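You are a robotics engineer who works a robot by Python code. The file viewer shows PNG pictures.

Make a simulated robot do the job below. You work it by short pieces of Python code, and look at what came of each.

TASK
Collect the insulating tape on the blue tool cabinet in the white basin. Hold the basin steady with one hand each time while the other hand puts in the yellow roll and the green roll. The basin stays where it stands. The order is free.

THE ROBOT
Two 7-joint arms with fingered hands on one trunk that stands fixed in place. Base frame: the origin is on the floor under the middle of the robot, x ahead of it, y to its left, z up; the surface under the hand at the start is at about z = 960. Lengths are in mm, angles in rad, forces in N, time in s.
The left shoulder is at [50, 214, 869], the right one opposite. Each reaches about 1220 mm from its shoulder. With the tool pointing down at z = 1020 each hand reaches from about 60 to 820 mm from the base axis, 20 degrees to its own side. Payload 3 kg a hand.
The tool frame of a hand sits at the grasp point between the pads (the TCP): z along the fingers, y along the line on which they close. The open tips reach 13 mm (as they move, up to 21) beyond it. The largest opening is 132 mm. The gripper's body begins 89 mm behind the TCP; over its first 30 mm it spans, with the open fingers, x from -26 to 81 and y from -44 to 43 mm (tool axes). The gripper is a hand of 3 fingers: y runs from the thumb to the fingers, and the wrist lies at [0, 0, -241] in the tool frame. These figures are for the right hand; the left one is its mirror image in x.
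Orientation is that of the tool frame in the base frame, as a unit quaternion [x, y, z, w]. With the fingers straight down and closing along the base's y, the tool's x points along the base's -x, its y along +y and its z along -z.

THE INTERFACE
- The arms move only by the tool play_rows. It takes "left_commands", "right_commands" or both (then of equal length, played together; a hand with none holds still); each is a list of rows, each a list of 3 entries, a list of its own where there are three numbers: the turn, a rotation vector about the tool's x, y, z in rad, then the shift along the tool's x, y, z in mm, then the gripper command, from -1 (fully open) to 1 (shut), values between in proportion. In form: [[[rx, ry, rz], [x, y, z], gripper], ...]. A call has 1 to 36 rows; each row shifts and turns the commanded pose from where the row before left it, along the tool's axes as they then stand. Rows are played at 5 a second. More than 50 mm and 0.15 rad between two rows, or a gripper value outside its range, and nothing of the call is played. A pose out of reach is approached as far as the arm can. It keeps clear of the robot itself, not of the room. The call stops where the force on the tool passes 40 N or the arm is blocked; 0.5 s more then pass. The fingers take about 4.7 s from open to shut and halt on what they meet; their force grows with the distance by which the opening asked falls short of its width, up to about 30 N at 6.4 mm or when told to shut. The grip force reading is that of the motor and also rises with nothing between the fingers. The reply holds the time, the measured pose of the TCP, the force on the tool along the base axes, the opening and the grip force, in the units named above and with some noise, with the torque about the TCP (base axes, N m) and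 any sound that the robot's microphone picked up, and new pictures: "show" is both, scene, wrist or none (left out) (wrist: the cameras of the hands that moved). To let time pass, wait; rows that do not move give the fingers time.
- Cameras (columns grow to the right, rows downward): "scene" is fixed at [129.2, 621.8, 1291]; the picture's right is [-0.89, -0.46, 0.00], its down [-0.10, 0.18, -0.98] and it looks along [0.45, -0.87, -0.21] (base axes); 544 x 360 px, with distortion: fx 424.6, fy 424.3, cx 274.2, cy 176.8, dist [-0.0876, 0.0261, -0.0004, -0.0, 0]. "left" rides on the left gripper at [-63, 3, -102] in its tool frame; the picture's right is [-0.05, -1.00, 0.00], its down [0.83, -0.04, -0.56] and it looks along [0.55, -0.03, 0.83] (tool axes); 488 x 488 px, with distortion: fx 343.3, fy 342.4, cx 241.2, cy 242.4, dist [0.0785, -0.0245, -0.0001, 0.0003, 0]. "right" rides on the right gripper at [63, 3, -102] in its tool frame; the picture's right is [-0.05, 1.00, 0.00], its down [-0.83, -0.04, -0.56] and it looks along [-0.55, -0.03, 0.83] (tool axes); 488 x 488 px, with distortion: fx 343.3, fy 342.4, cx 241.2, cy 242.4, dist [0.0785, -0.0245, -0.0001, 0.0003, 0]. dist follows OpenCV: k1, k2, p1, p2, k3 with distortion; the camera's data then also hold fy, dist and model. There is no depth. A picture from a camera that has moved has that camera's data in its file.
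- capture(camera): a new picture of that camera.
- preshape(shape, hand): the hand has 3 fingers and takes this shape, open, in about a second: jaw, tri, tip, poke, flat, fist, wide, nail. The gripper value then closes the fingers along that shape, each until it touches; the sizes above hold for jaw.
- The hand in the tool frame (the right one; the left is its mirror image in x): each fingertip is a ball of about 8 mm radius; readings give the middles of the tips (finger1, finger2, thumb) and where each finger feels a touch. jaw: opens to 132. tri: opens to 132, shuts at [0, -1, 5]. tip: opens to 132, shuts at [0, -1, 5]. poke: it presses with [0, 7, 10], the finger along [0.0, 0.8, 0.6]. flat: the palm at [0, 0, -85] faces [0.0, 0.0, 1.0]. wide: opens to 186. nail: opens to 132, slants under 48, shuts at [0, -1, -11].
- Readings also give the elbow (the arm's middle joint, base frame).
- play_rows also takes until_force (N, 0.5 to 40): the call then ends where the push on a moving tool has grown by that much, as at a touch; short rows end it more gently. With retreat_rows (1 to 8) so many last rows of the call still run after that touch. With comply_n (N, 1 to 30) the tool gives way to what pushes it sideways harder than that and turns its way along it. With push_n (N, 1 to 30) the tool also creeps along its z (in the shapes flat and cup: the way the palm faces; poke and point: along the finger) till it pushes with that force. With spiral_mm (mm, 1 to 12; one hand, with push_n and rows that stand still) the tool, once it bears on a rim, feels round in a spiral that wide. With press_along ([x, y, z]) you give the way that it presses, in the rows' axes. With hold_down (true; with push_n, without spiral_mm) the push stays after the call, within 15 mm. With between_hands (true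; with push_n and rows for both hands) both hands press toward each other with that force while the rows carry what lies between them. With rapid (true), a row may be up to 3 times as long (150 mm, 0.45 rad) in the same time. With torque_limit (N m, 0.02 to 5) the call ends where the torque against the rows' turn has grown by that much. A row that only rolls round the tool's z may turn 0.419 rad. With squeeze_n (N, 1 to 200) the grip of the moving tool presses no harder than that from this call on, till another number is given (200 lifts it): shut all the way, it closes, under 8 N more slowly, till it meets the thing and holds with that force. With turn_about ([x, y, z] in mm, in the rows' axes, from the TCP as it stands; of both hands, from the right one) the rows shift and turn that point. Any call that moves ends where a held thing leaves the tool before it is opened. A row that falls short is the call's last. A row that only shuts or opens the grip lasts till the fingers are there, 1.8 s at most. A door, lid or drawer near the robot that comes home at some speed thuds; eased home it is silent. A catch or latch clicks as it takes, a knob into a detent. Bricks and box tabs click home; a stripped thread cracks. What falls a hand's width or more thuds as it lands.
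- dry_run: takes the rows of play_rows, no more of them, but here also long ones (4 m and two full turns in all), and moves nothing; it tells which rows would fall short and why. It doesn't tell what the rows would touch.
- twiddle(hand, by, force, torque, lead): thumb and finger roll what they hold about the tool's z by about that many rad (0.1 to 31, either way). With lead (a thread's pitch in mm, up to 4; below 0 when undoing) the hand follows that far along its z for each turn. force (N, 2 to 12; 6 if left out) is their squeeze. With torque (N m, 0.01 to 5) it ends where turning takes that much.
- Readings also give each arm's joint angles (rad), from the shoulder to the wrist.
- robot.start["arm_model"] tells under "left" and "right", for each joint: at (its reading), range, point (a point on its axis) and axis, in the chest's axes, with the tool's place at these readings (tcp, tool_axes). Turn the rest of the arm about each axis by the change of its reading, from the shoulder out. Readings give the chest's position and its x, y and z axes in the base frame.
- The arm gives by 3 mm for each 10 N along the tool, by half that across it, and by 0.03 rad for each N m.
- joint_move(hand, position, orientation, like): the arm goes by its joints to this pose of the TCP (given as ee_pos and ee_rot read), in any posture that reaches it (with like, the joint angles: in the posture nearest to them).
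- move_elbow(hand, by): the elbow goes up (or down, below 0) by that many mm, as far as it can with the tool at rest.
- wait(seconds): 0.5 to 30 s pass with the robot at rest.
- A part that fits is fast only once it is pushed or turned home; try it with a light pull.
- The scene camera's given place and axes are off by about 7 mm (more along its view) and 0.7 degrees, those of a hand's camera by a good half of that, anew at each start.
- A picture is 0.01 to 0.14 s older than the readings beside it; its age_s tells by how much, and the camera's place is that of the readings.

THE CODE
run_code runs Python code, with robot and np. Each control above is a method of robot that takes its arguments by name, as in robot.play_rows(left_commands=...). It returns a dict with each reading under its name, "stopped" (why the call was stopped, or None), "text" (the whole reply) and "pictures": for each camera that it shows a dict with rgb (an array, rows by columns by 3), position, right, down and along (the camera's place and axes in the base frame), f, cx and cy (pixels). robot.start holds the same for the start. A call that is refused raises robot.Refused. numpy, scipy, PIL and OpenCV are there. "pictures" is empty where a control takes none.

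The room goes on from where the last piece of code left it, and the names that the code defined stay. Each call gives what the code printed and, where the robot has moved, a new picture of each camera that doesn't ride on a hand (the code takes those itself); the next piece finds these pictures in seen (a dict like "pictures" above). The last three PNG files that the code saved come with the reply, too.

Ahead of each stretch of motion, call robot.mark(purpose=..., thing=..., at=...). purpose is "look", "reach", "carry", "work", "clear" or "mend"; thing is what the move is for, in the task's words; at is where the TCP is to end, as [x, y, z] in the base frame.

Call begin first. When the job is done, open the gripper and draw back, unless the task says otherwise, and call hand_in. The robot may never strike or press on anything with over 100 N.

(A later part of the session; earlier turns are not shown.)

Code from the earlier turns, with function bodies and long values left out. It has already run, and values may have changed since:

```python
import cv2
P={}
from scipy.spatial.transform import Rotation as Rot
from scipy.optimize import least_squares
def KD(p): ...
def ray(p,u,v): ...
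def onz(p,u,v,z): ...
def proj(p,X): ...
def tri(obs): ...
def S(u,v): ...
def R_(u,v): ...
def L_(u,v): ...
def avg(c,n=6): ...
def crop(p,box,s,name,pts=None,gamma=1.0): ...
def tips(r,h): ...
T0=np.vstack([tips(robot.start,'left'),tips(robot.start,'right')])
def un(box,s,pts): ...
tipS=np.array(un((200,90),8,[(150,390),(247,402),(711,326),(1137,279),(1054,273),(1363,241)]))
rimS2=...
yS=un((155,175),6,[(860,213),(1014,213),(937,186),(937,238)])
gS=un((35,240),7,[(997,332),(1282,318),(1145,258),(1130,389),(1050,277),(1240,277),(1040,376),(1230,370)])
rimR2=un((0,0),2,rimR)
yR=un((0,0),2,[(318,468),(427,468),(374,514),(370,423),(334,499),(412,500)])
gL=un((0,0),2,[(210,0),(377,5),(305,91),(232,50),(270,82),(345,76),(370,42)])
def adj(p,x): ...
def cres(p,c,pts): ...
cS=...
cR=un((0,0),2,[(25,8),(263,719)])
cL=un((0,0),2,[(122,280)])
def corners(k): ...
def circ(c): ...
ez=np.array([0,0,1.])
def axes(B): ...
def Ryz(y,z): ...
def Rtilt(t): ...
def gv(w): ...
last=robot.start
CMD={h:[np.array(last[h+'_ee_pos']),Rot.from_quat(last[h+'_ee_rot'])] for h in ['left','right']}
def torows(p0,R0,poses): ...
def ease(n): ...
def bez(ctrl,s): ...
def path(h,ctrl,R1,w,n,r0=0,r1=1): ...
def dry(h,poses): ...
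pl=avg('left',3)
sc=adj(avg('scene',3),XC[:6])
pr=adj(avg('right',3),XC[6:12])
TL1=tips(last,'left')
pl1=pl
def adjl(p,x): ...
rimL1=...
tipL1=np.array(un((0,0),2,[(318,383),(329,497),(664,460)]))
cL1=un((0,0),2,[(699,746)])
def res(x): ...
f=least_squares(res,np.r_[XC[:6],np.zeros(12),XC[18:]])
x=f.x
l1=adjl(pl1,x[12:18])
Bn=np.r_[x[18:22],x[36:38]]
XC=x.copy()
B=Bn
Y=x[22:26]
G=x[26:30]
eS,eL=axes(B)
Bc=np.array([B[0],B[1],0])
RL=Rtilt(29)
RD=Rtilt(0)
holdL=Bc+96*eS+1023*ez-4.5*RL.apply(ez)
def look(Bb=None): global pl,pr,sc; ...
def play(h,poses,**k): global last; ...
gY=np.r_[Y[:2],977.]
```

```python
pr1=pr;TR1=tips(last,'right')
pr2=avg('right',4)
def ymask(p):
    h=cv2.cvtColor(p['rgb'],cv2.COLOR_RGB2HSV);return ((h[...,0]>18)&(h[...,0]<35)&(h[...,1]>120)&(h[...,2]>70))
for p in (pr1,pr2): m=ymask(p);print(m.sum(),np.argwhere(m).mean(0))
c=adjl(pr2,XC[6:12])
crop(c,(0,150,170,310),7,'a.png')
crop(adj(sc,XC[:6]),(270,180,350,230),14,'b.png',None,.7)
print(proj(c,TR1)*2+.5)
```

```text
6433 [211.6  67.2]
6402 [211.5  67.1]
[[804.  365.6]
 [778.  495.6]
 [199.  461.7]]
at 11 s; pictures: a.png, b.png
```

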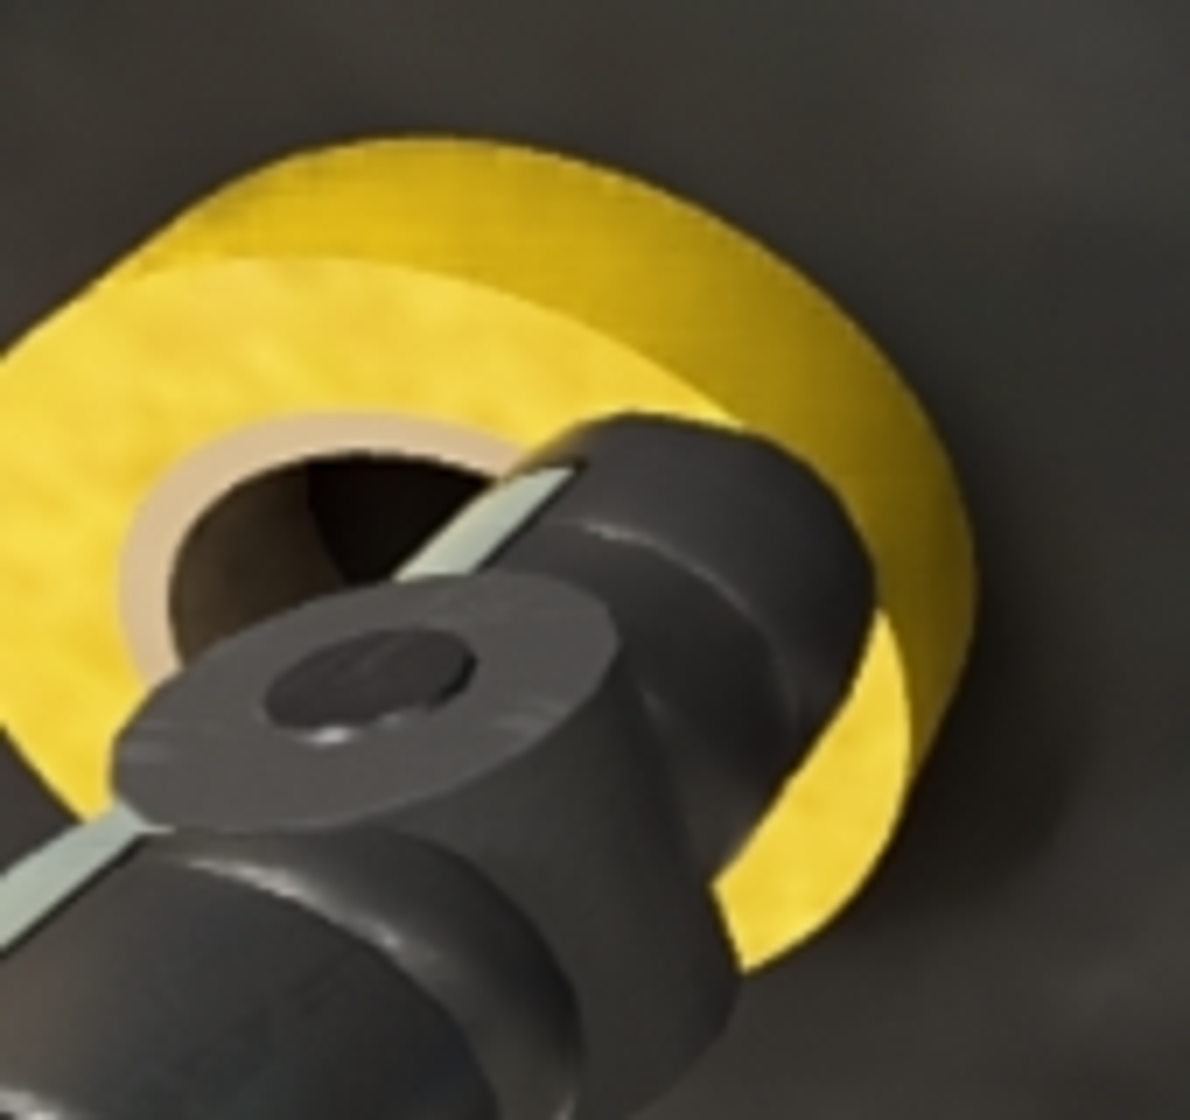

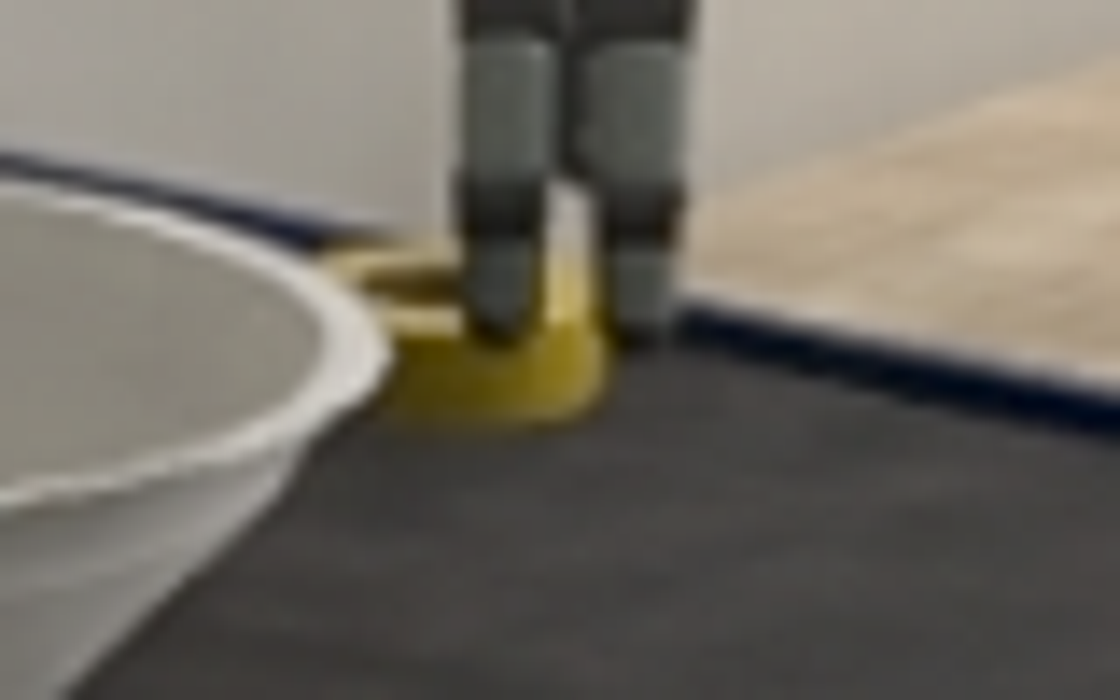

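```python
top=un((0,150),7,[(0,360),(130,278),(290,257),(450,277),(600,335),(735,422),(885,615),(911,740),(870,875),(750,970),(0,725),(78,818)])
bot=un((0,150),7,[(300,155),(430,133),(600,163),(760,248),(900,385),(960,495),(976,600)])
g=least_squares(lambda y:np.r_[cres(c,[y[0],y[1],y[2],31.8],top),cres(c,[y[0],y[1],y[3],31.8],bot)],[570,-410,980,961])
print(g.x,g.fun)
Y2=np.r_[g.x[:3],31.8]
Cn=corners(XC[30:36]);bdir=(Cn[2]-Cn[0]);bdir/=np.linalg.norm(bdir)
print('dist to right edge',(Y2[:3]-Cn[0])@bdir)
print('edge foot',[(onz(c,u/2,v/2,961)-Cn[0])@bdir for u,v in [(22,0),(2,170)]])
s_=adj(sc,XC[:6])
crop(s_,(270,180,350,230),14,'b.png',np.vstack([proj(s_,circ(Y2))[::12],proj(s_,circ([*g.x[:2],g.x[3],31.8]))[::12],proj(s_,TR1)]),.7)
```

```text
[ 564.5 -406.2  980.2  960.6] [-0.2  0.1 -0.3 -0.1 -0.2 -0.   0.2  0.3  0.4 -0.2 -0.1  0.  -0.   0.8
  0.6 -0.3 -0.7 -0.2 -0.1]
dist to right edge 51.447302780327014
edge foot [np.float64(6.0702567395752585), np.float64(6.683045069767109)]
at 11 s; pictures: b.png
```

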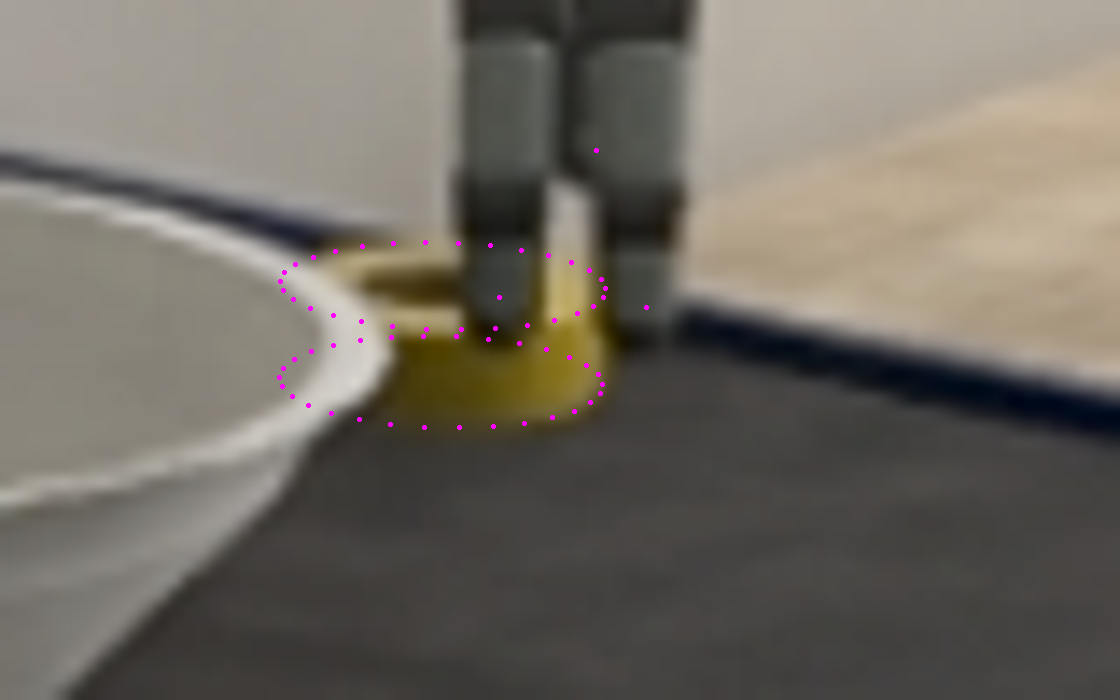

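```python
Y=Y2;gY=np.r_[Y[:2],977.5]
RY=Rot.from_rotvec(np.radians(30)*ez)*RD
ps=path('right',[np.r_[Y[0]-8,Y[1]+10,1027],np.r_[Y[:2],1008]],RY,82,8,0,.95)
t=robot.dry_run(right_commands=torows(*CMD['right'],ps+[(gY,RY,82)]))['text'];print(t)
if 'every row' in t:
    robot.mark(purpose='reach',thing='yellow roll',at=gY.tolist())
    play('right',ps);look()
```

```text
every row is in reach
right fingertips at the last pose, as now bent (base frame): [[517.0, -382.0, 973.0], [533.0, -364.0, 973.0], [604.0, -439.0, 974.0]]
clock: 12.6
left_ee_pos: [565.6, -19.6, 1027.6]
left_wrist_force: [0.1, 0.2, 0.4]
left_grip_width: 0.1
left_grasp_force: 9.4
left_fingertips: [[-11.8, 6.4, 5.0], [12.2, 7.5, 4.8], [-0.6, -8.2, 3.6]]
left_touch: [[-12.3, 1.3, 6.4], [12.2, 0.4, 6.3], [0.1, -1.8, 2.5]]
right_ee_pos: [563.6, -405.7, 1008.5]
right_wrist_force: [1.7, -0.4, 0.7]
right_grip_width: 80.9
right_grasp_force: 0.0
right_fingertips: [[12.0, 49.3, 5.6], [-11.6, 49.7, 4.6], [0.2, -50.3, 3.9]]
stopped None err [-0.9  0.5  0.5] [-0.2  0.1 -0. ]
at 13 s; pictures: scene, a.png, b.png, c.png
```

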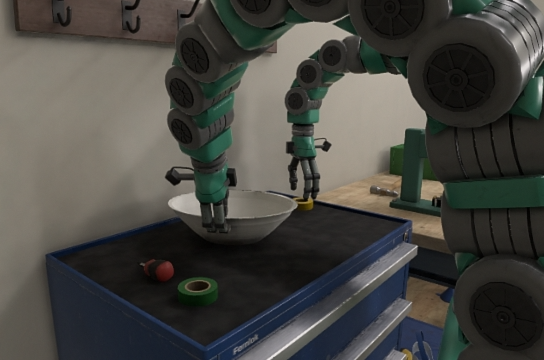

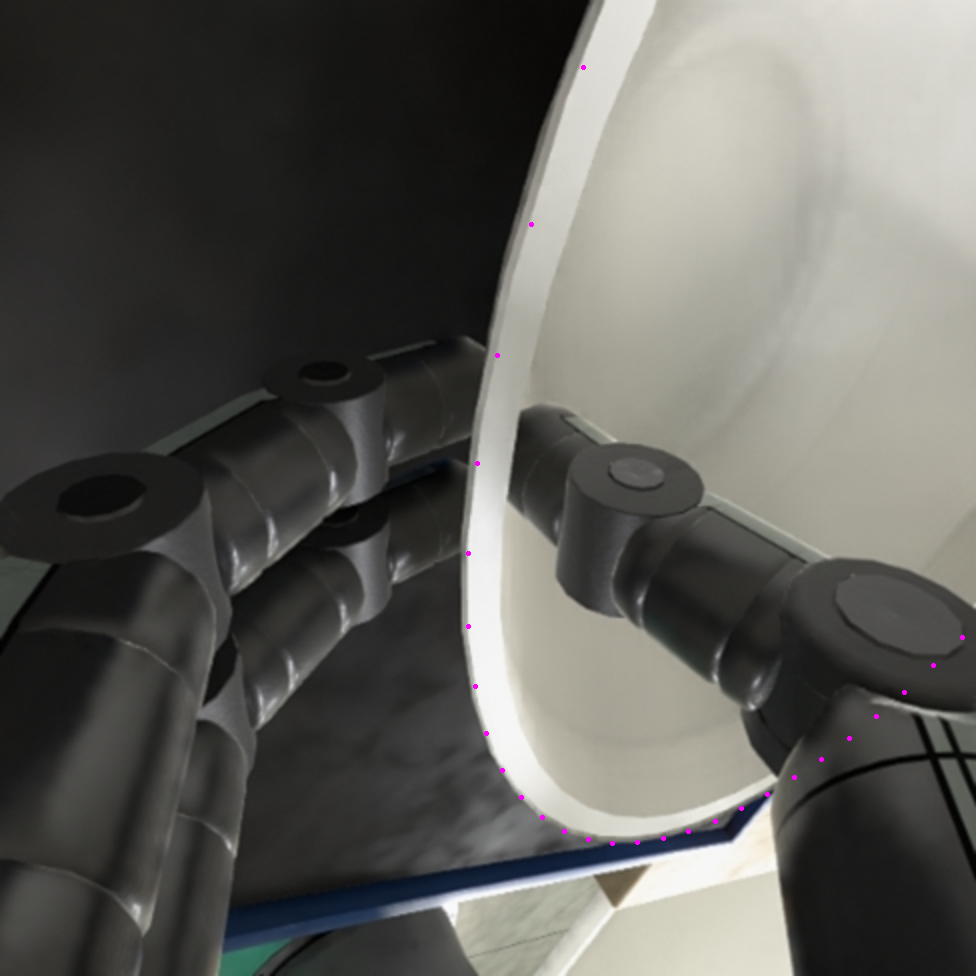

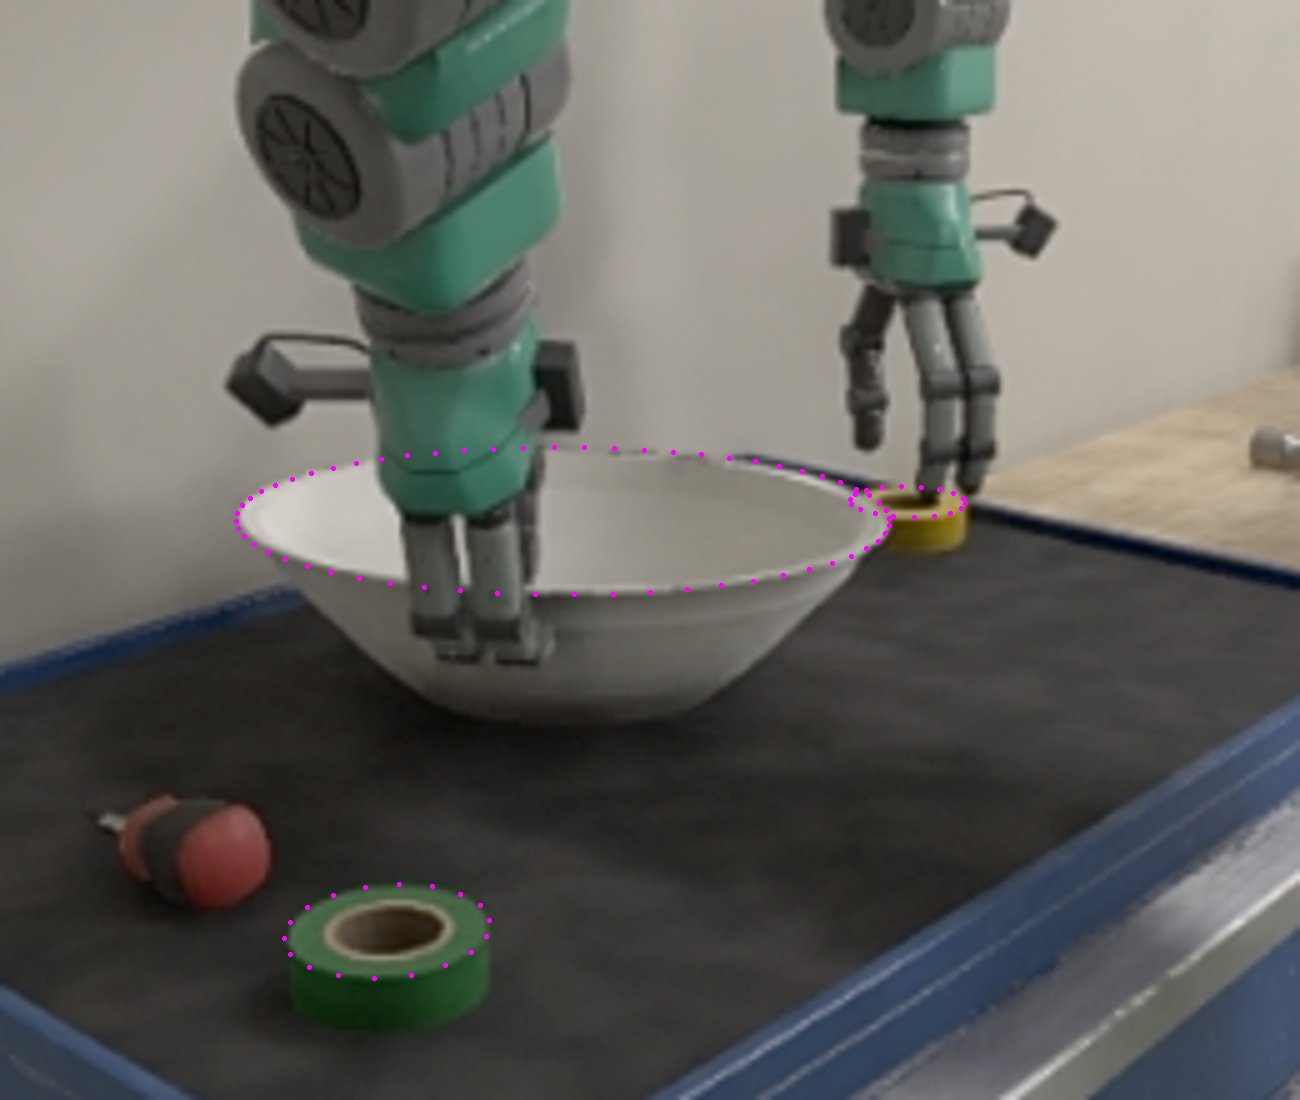

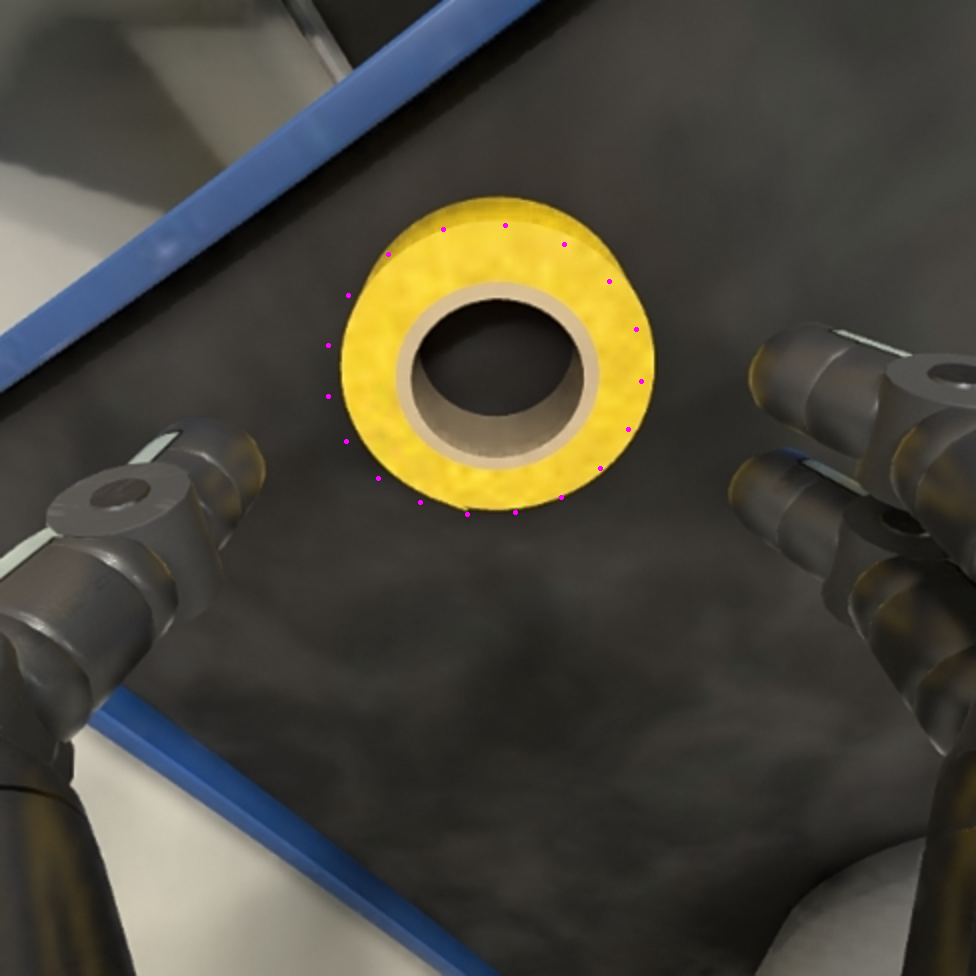

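```python
c=adjl(pr,XC[6:12])
top=un((0,0),2,[(341,365),(655,365),(498,221),(498,511),(385,466),(611,466)])
g=least_squares(lambda y:cres(c,[y[0],y[1],y[2],31.8],top),Y[:3]);print(g.x,g.fun)
Y=np.r_[g.x,31.8];gY=np.r_[Y[:2],976.5]
robot.mark(purpose='reach',thing='yellow roll',at=gY.tolist())
play('right',path('right',[gY],RY,82,5))
if not last['stopped']:
    play('right',[(gY,RY,0)]*2,squeeze_n=12)
look()
```

```text
[ 562.3 -404.4  978.6] [ 0.2 -0.1 -0.   0.1 -0.4  0.2]
clock: 14.1
left_ee_pos: [565.6, -19.6, 1027.6]
left_wrist_force: [-0.5, 0.5, -0.2]
left_grip_width: 0.1
left_grasp_force: 10.2
left_fingertips: [[-11.8, 6.4, 5.0], [12.2, 7.5, 4.8], [-0.6, -8.2, 3.6]]
left_touch: [[-12.2, 1.1, 5.9], [12.4, 0.7, 6.0], [-0.4, -1.8, 2.5]]
right_ee_pos: [561.8, -404.2, 977.5]
right_wrist_force: [-0.4, -0.3, -0.2]
right_grip_width: 80.9
right_grasp_force: 0.0
right_fingertips: [[12.0, 49.3, 5.6], [-11.6, 49.7, 4.6], [0.2, -50.3, 3.9]]
stopped None err [-0.5  0.2  1. ] [-0.2  0.1 -0.1] 

clock: 16.0
left_ee_pos: [565.6, -19.6, 1027.6]
left_wrist_force: [-0.2, 0.6, -0.2]
left_mean force: [0.09, 0.42, 0.09]
left_grip_width: 0.1
left_grasp_force: 10.5
left_fingertips: [[-11.8, 6.4, 5.0], [12.2, 7.5, 4.8], [-0.6, -8.2, 3.6]]
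left_touch: [[-11.3, 0.5, 6.0], [12.3, 0.3, 6.3], [-0.1, -1.6, 2.9]]
right_ee_pos: [561.9, -403.9, 977.4]
right_wrist_force: [0.2, -0.4, 0.5]
right_mean force: [0.15, -0.15, 0.13]
right_grip_width: 53.6
right_grasp_force: 12.1
right_fingertips: [[12.3, 34.9, 5.7], [-12.6, 32.6, 4.7], [0.2, -37.8, 3.7]]
right_touch: [[9.4, 30.3, 4.5], [-9.1, 27.7, 4.8], [-0.5, -30.3, 3.8]]
stopped None err [-0.4  0.5  0.9] [-0.2  0.1 -0.1]
at 16 s; pictures: scene, a.png, b.png, c.png
```

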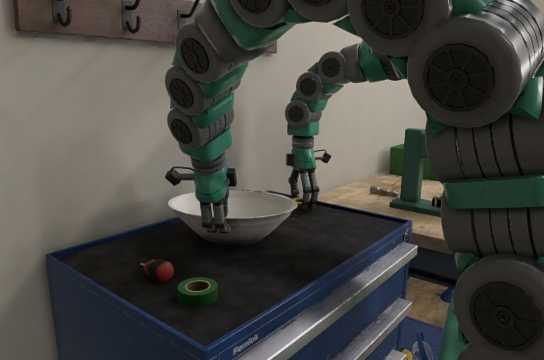

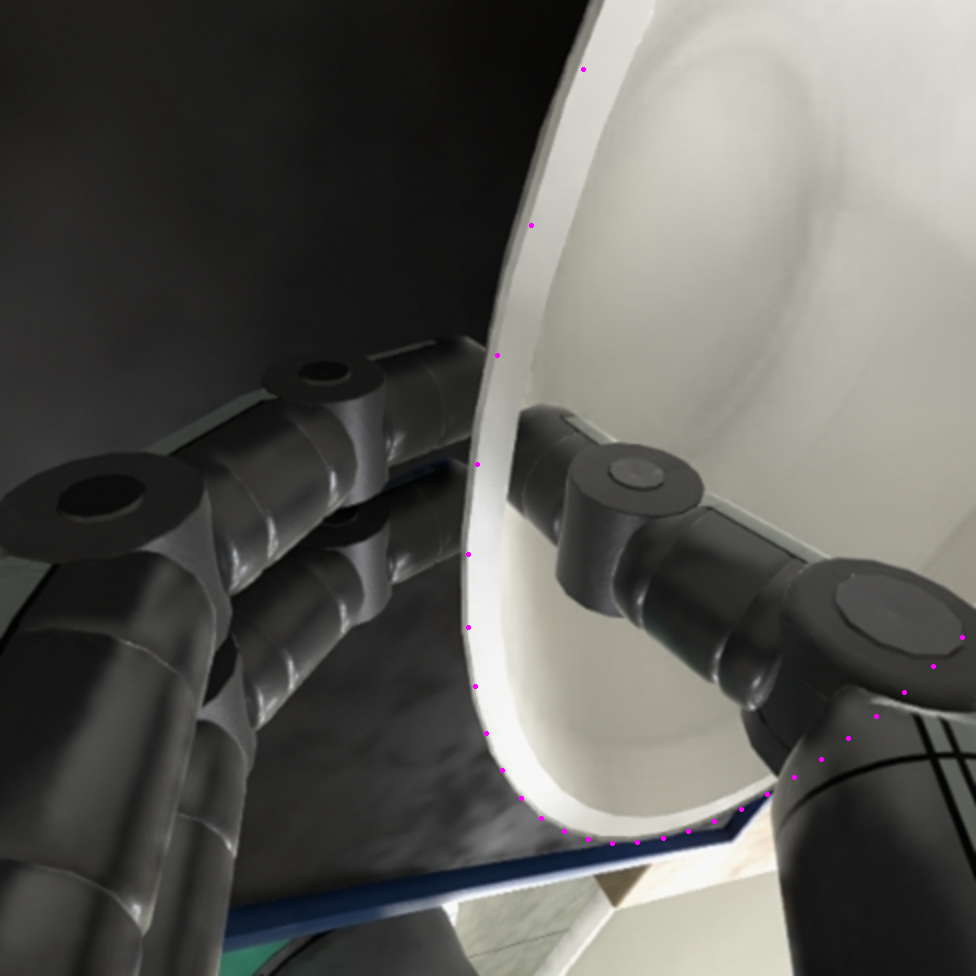

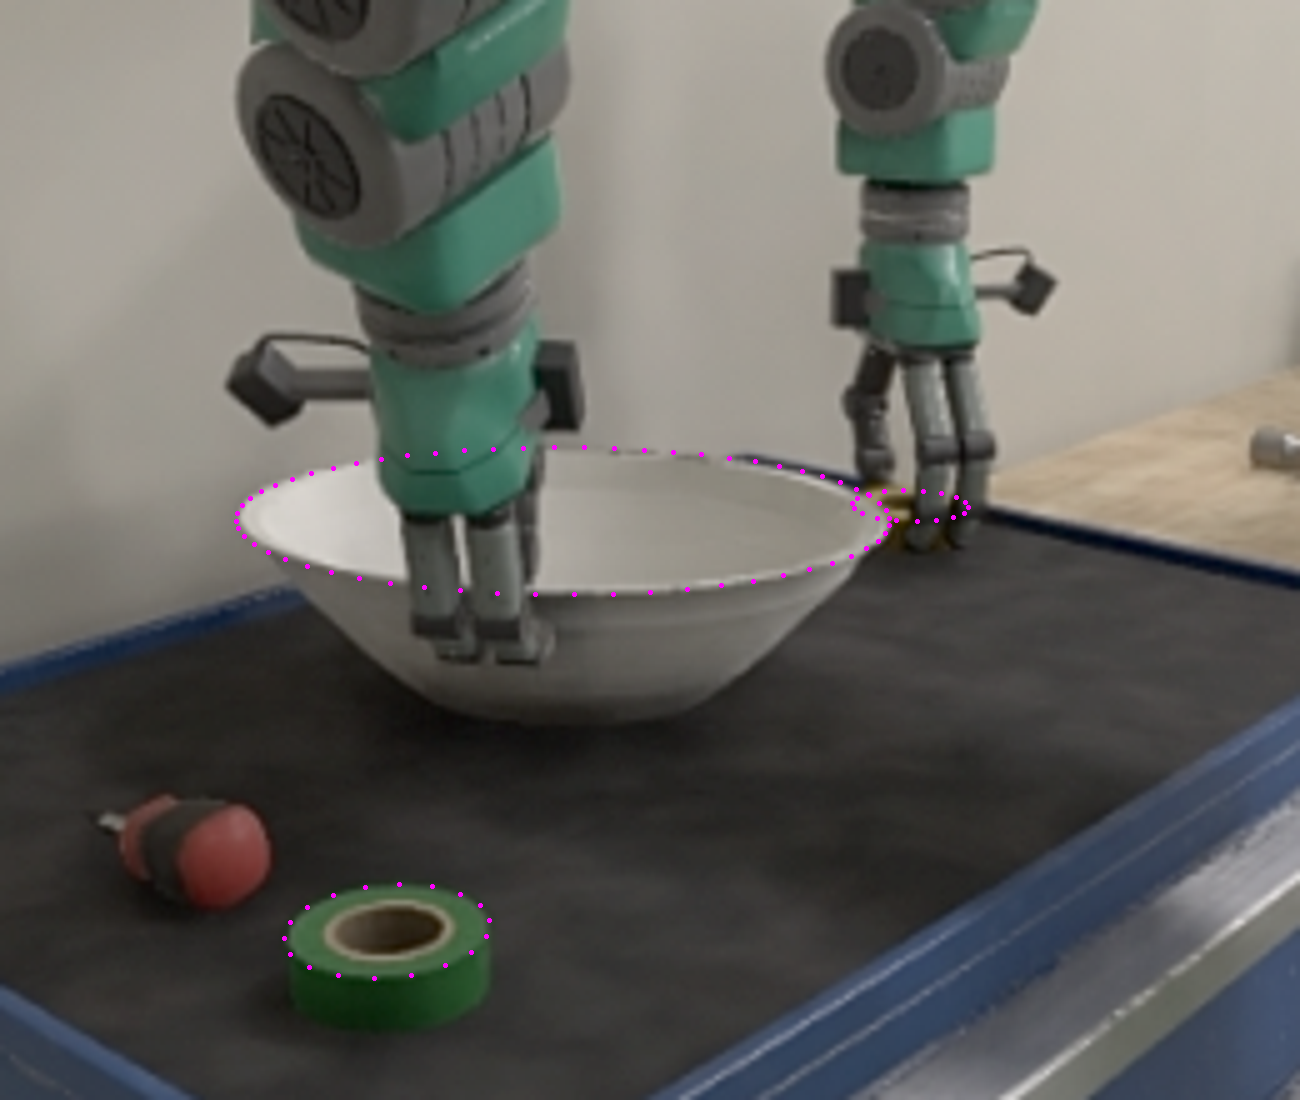

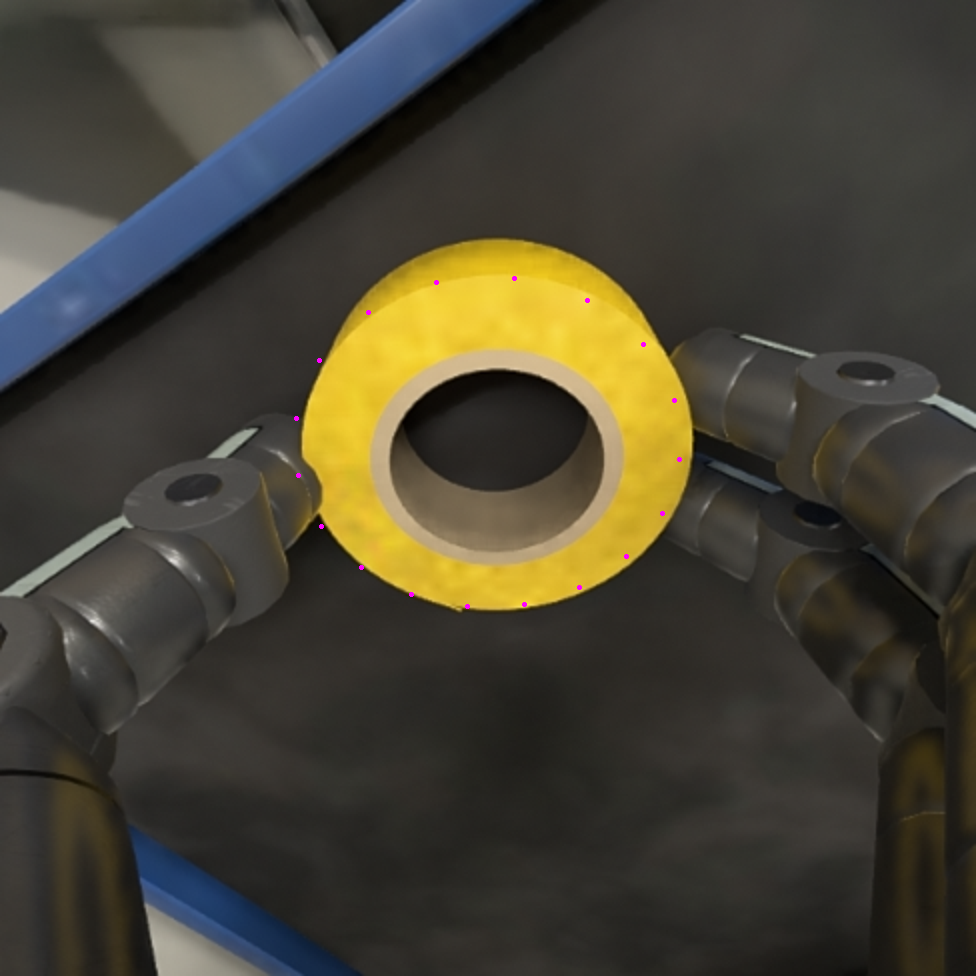

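```python
pY=Bc+29*eL+983*ez
def clear(ps):
    rim=circ(B)
    return [int(np.min(np.hypot(np.maximum(np.hypot(*(rim[:,:2]-p[:2]).T)-50,0),max(p[2]-18-B[2],0)))) for p,_,_ in ps]
ps=path('right',[gY+150*ez,pY+220*ez,pY+22*ez],RD,0,16,.1,.8)
print(clear(ps),max(np.linalg.norm(r[1]) for r in torows(*CMD['right'],ps)))
t=robot.dry_run(right_commands=torows(*CMD['right'],ps+[(pY,RD,0)]))['text'];print(t)
if 'every row' in t and min(clear(ps))>=20:
    robot.mark(purpose='carry',thing='yellow roll',at=pY.tolist())
    play('right',ps);look()
```

```text
[125, 123, 117, 104, 82, 60, 51, 60, 63, 56, 48, 48, 53, 55, 56, 56] 42.36034475233257
every row is in reach
right fingertips at the last pose, as now bent (base frame): [[602.0, -73.0, 979.0], [626.0, -67.0, 979.0], [638.0, -137.0, 980.0]]
clock: 19.6
left_ee_pos: [565.6, -19.6, 1027.6]
left_wrist_force: [0.3, 0.3, -0.4]
left_grip_width: 0.1
left_grasp_force: 10.6
left_fingertips: [[-11.8, 6.4, 5.0], [12.2, 7.5, 4.8], [-0.6, -8.2, 3.6]]
left_touch: [[-12.8, 1.2, 6.4], [12.0, 1.1, 5.5], [-0.3, -1.8, 2.6]]
right_ee_pos: [625.0, -100.1, 1006.1]
right_wrist_force: [0.4, -0.7, -0.5]
right_grip_width: 53.7
right_grasp_force: 12.0
right_fingertips: [[12.3, 34.9, 5.7], [-12.6, 32.6, 4.7], [0.2, -37.8, 3.7]]
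right_touch: [[9.2, 29.7, 4.6], [-9.0, 27.6, 5.4], [-0.4, -30.7, 3.6]]
stopped None err [-1.2  2.4  1.1] [0.2 0.  0.1]
at 20 s; pictures: scene, a.png, b.png, c.png
```

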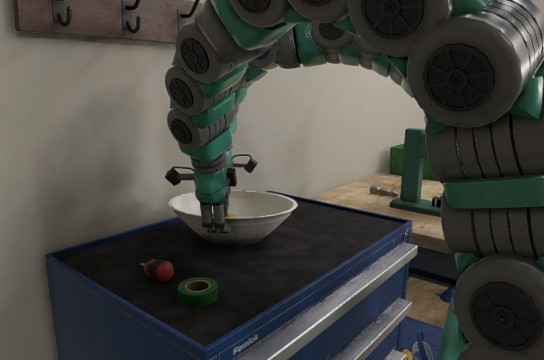

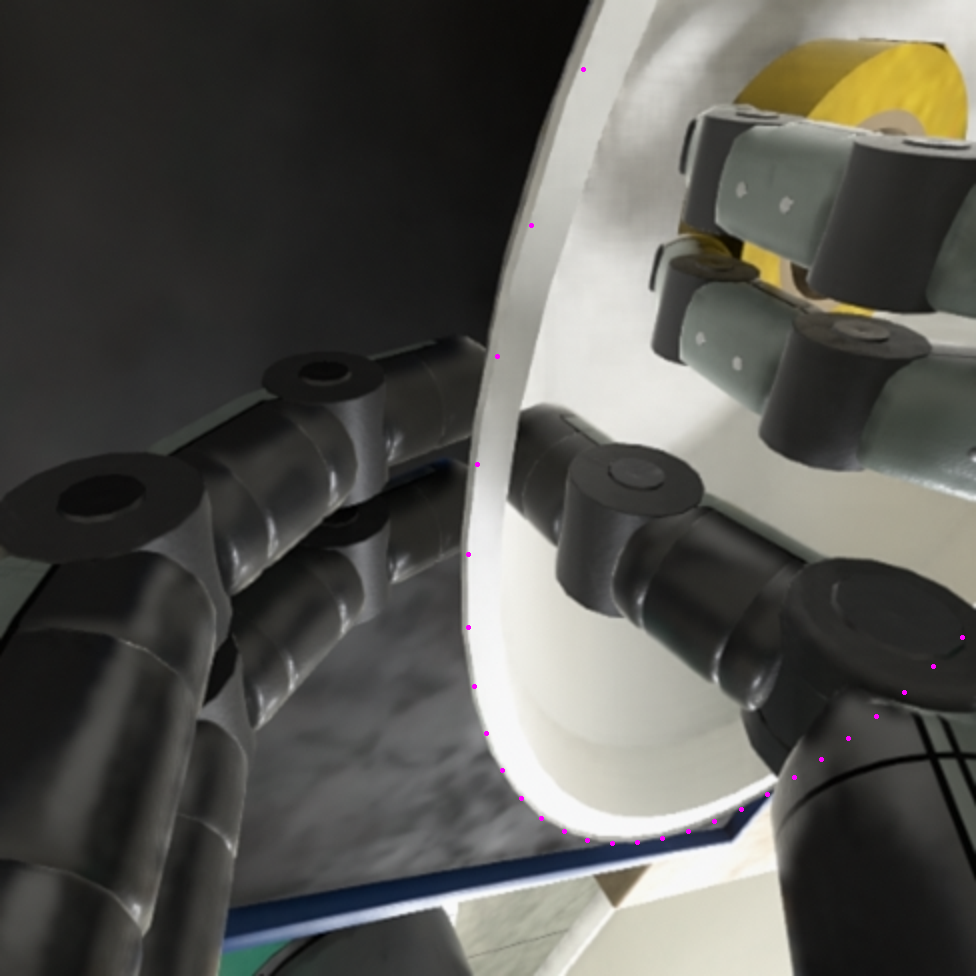

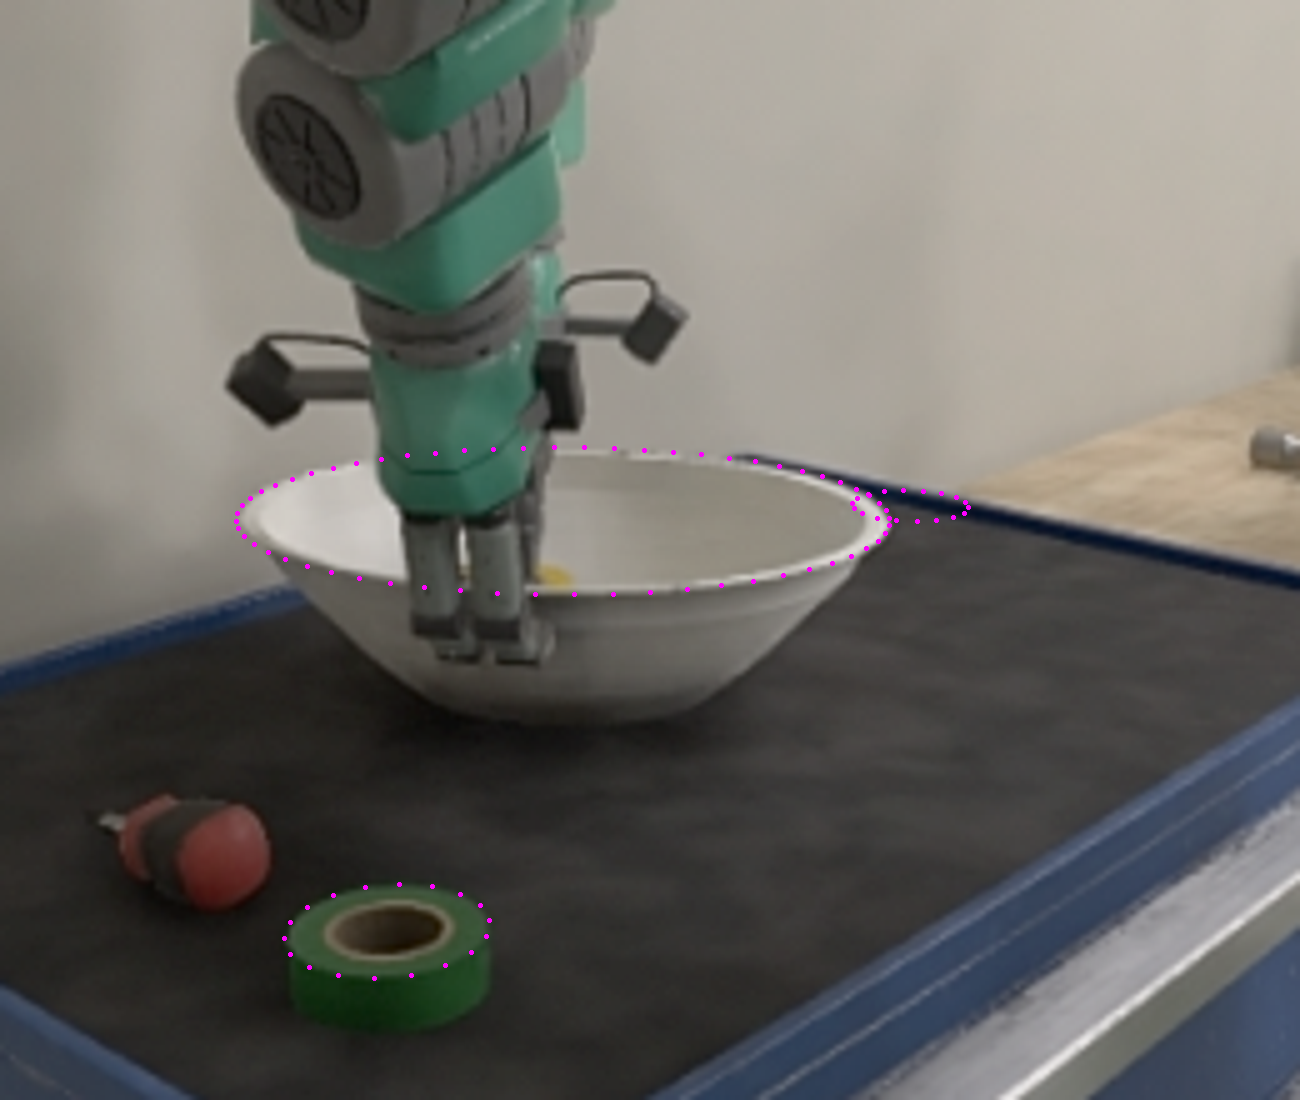

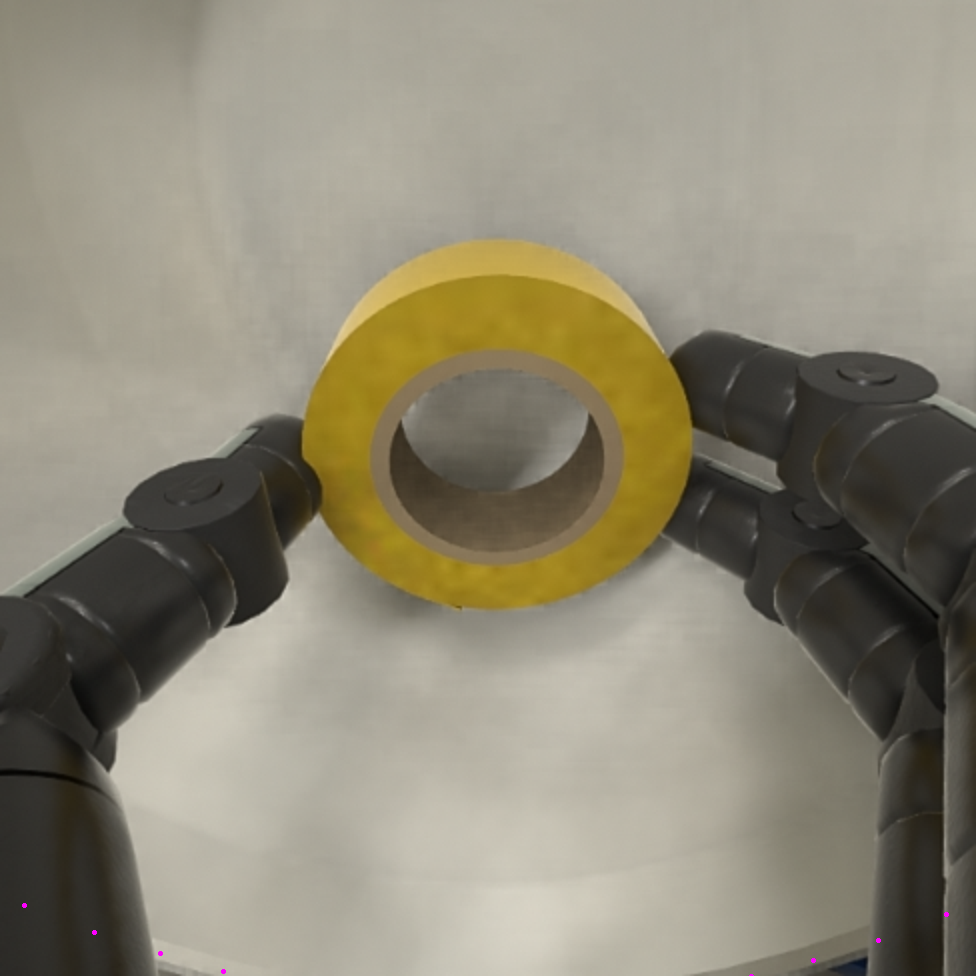

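```python
pY=Bc+29*eL-3*eS+982*ez
robot.mark(purpose='carry',thing='yellow roll',at=pY.tolist())
p0=CMD['right'][0]
play('right',[(p0+(pY-p0)*a,RD,0) for a in [.22,.44,.64,.8,.92,1]],until_force=2.5)
look()
```

```text
clock: 21.2
left_ee_pos: [565.6, -19.6, 1027.6]
left_wrist_force: [-0.3, 0.3, 0.8]
left_grip_width: 0.1
left_grasp_force: 10.5
left_fingertips: [[-11.8, 6.4, 5.0], [12.2, 7.5, 4.8], [-0.6, -8.2, 3.6]]
left_touch: [[-11.9, 1.1, 6.0], [12.3, 1.5, 6.1], [-0.2, -1.9, 3.0]]
right_ee_pos: [627.1, -105.3, 982.7]
right_wrist_force: [-0.2, 0.6, 0.1]
right_grip_width: 53.7
right_grasp_force: 12.0
right_fingertips: [[12.3, 34.9, 5.7], [-12.6, 32.6, 4.7], [0.2, -37.8, 3.7]]
right_touch: [[9.8, 29.9, 4.9], [-9.0, 27.8, 5.4], [-0.5, -29.5, 4.2]]
stopped None err [-0.1 -0.   0.7] [0.2 0.  0.1]
at 21 s; pictures: scene, a.png, b.png, c.png
```

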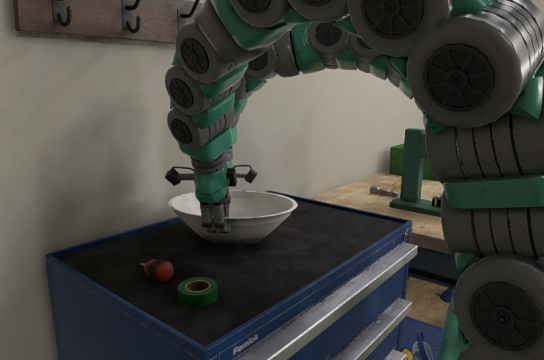

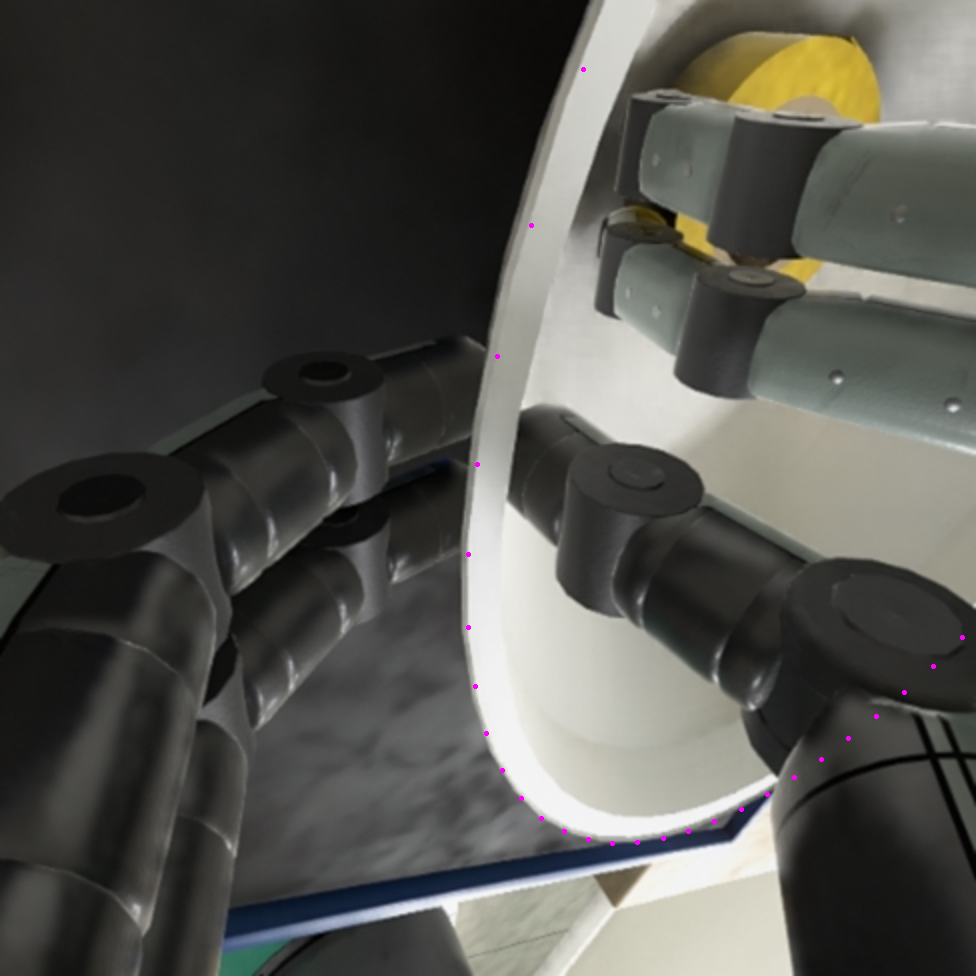

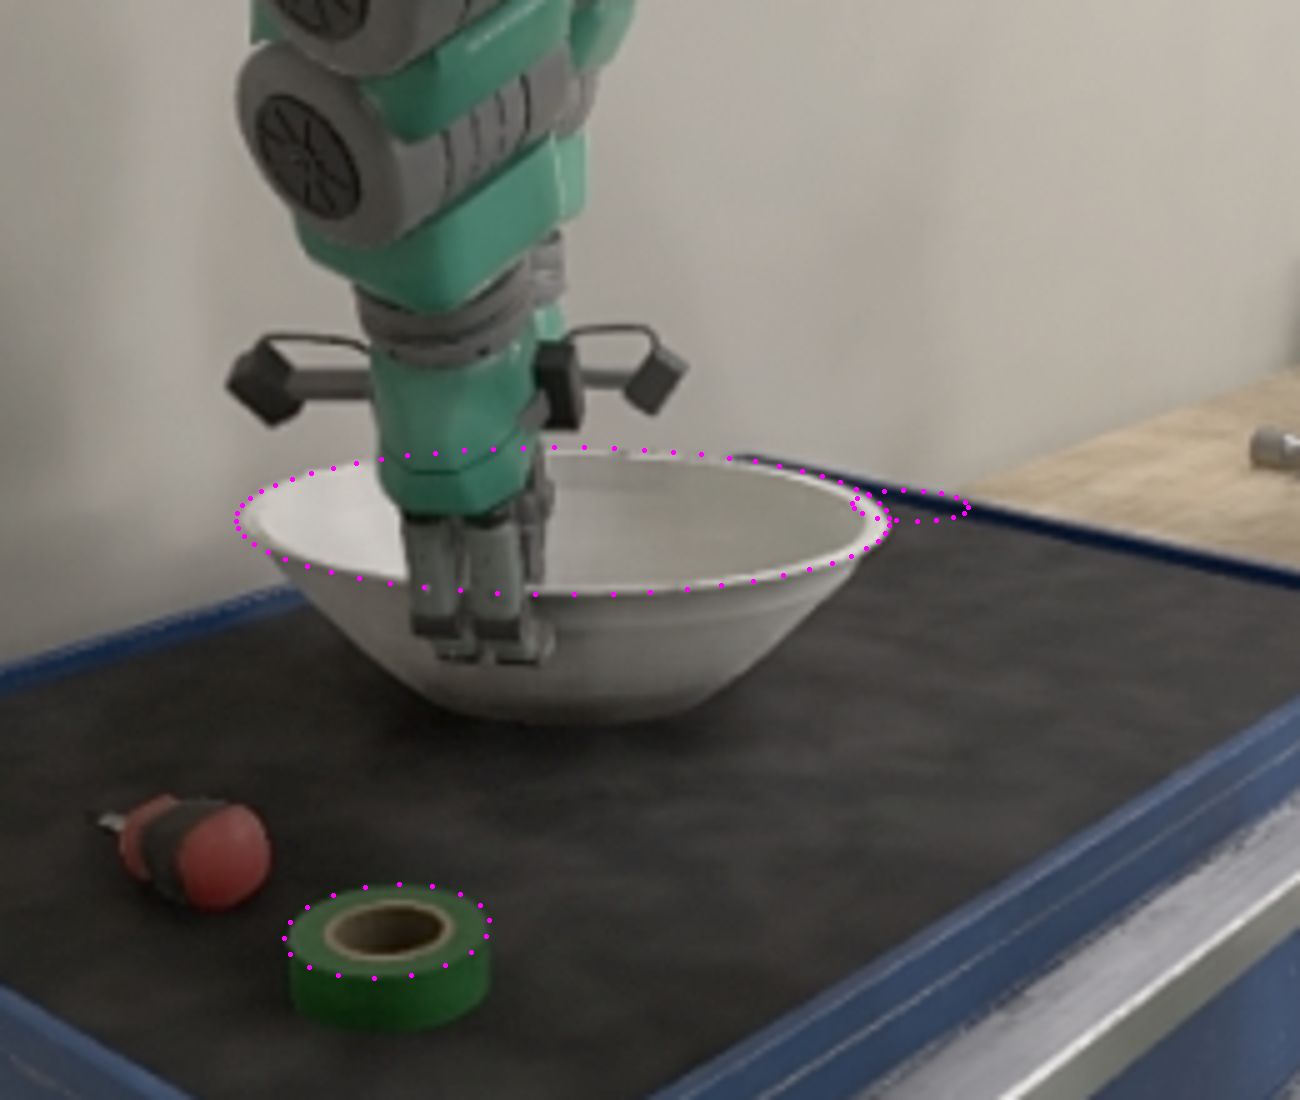

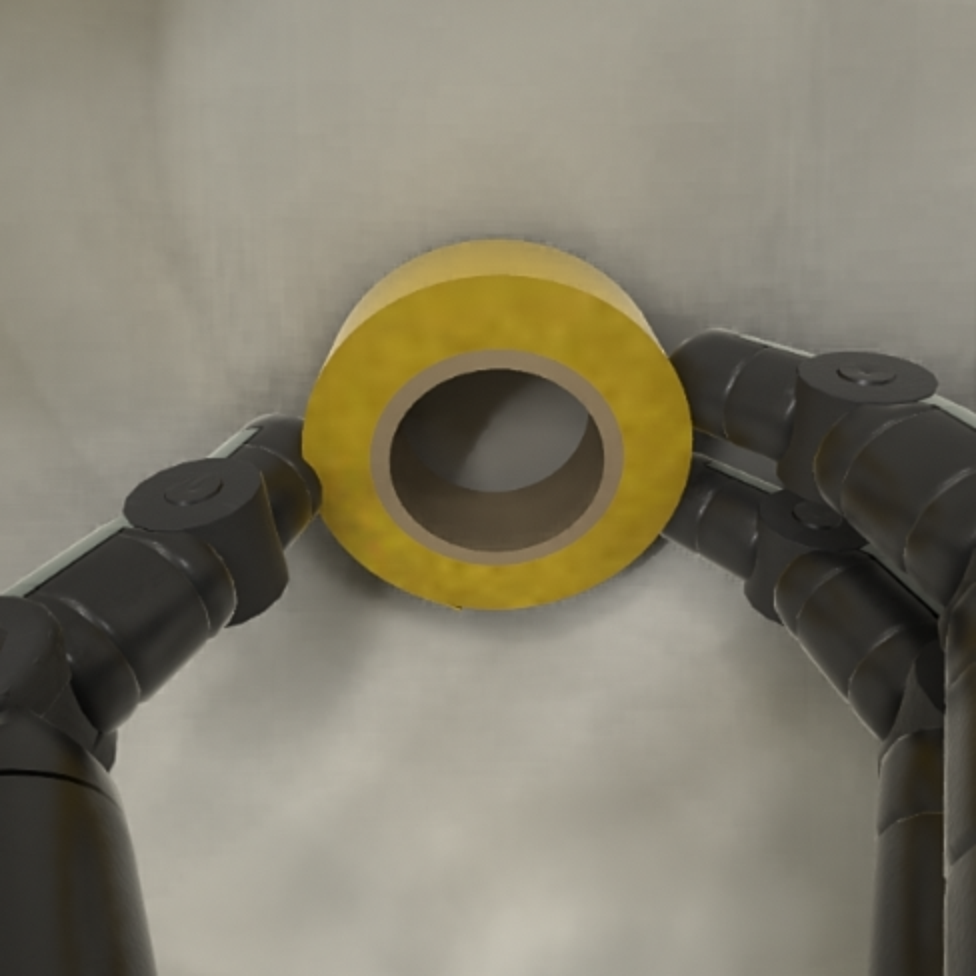

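```python
robot.mark(purpose='clear',thing='yellow roll',at=pY.tolist())
play('right',[(pY,RD,66)]*2)
look()
```

```text
clock: 22.9
left_ee_pos: [565.6, -19.6, 1027.5]
left_wrist_force: [0.0, 0.3, 0.0]
left_mean force: [0.09, -0.07, 0.16]
left_grip_width: 0.1
left_grasp_force: 9.8
left_fingertips: [[-11.8, 6.4, 5.0], [12.2, 7.5, 4.8], [-0.6, -8.2, 3.6]]
left_touch: [[-12.0, 1.5, 5.9], [11.3, 1.2, 5.8], [0.0, -1.6, 3.2]]
right_ee_pos: [626.0, -104.3, 982.5]
right_wrist_force: [-1.4, 0.1, 1.5]
right_mean force: [-0.33, -0.06, 0.54]
right_grip_width: 64.3
right_grasp_force: 0.1
right_fingertips: [[12.7, 40.5, 4.9], [-12.1, 40.4, 5.4], [0.0, -41.5, 4.4]]
right_touch: [-, [-16.4, 40.7, 13.9], [-4.9, -46.1, 14.3]]
stopped None err [-1.2  1.   0.5] [0.2 0.  0.1]
at 23 s; pictures: scene, a.png, b.png, c.png
```

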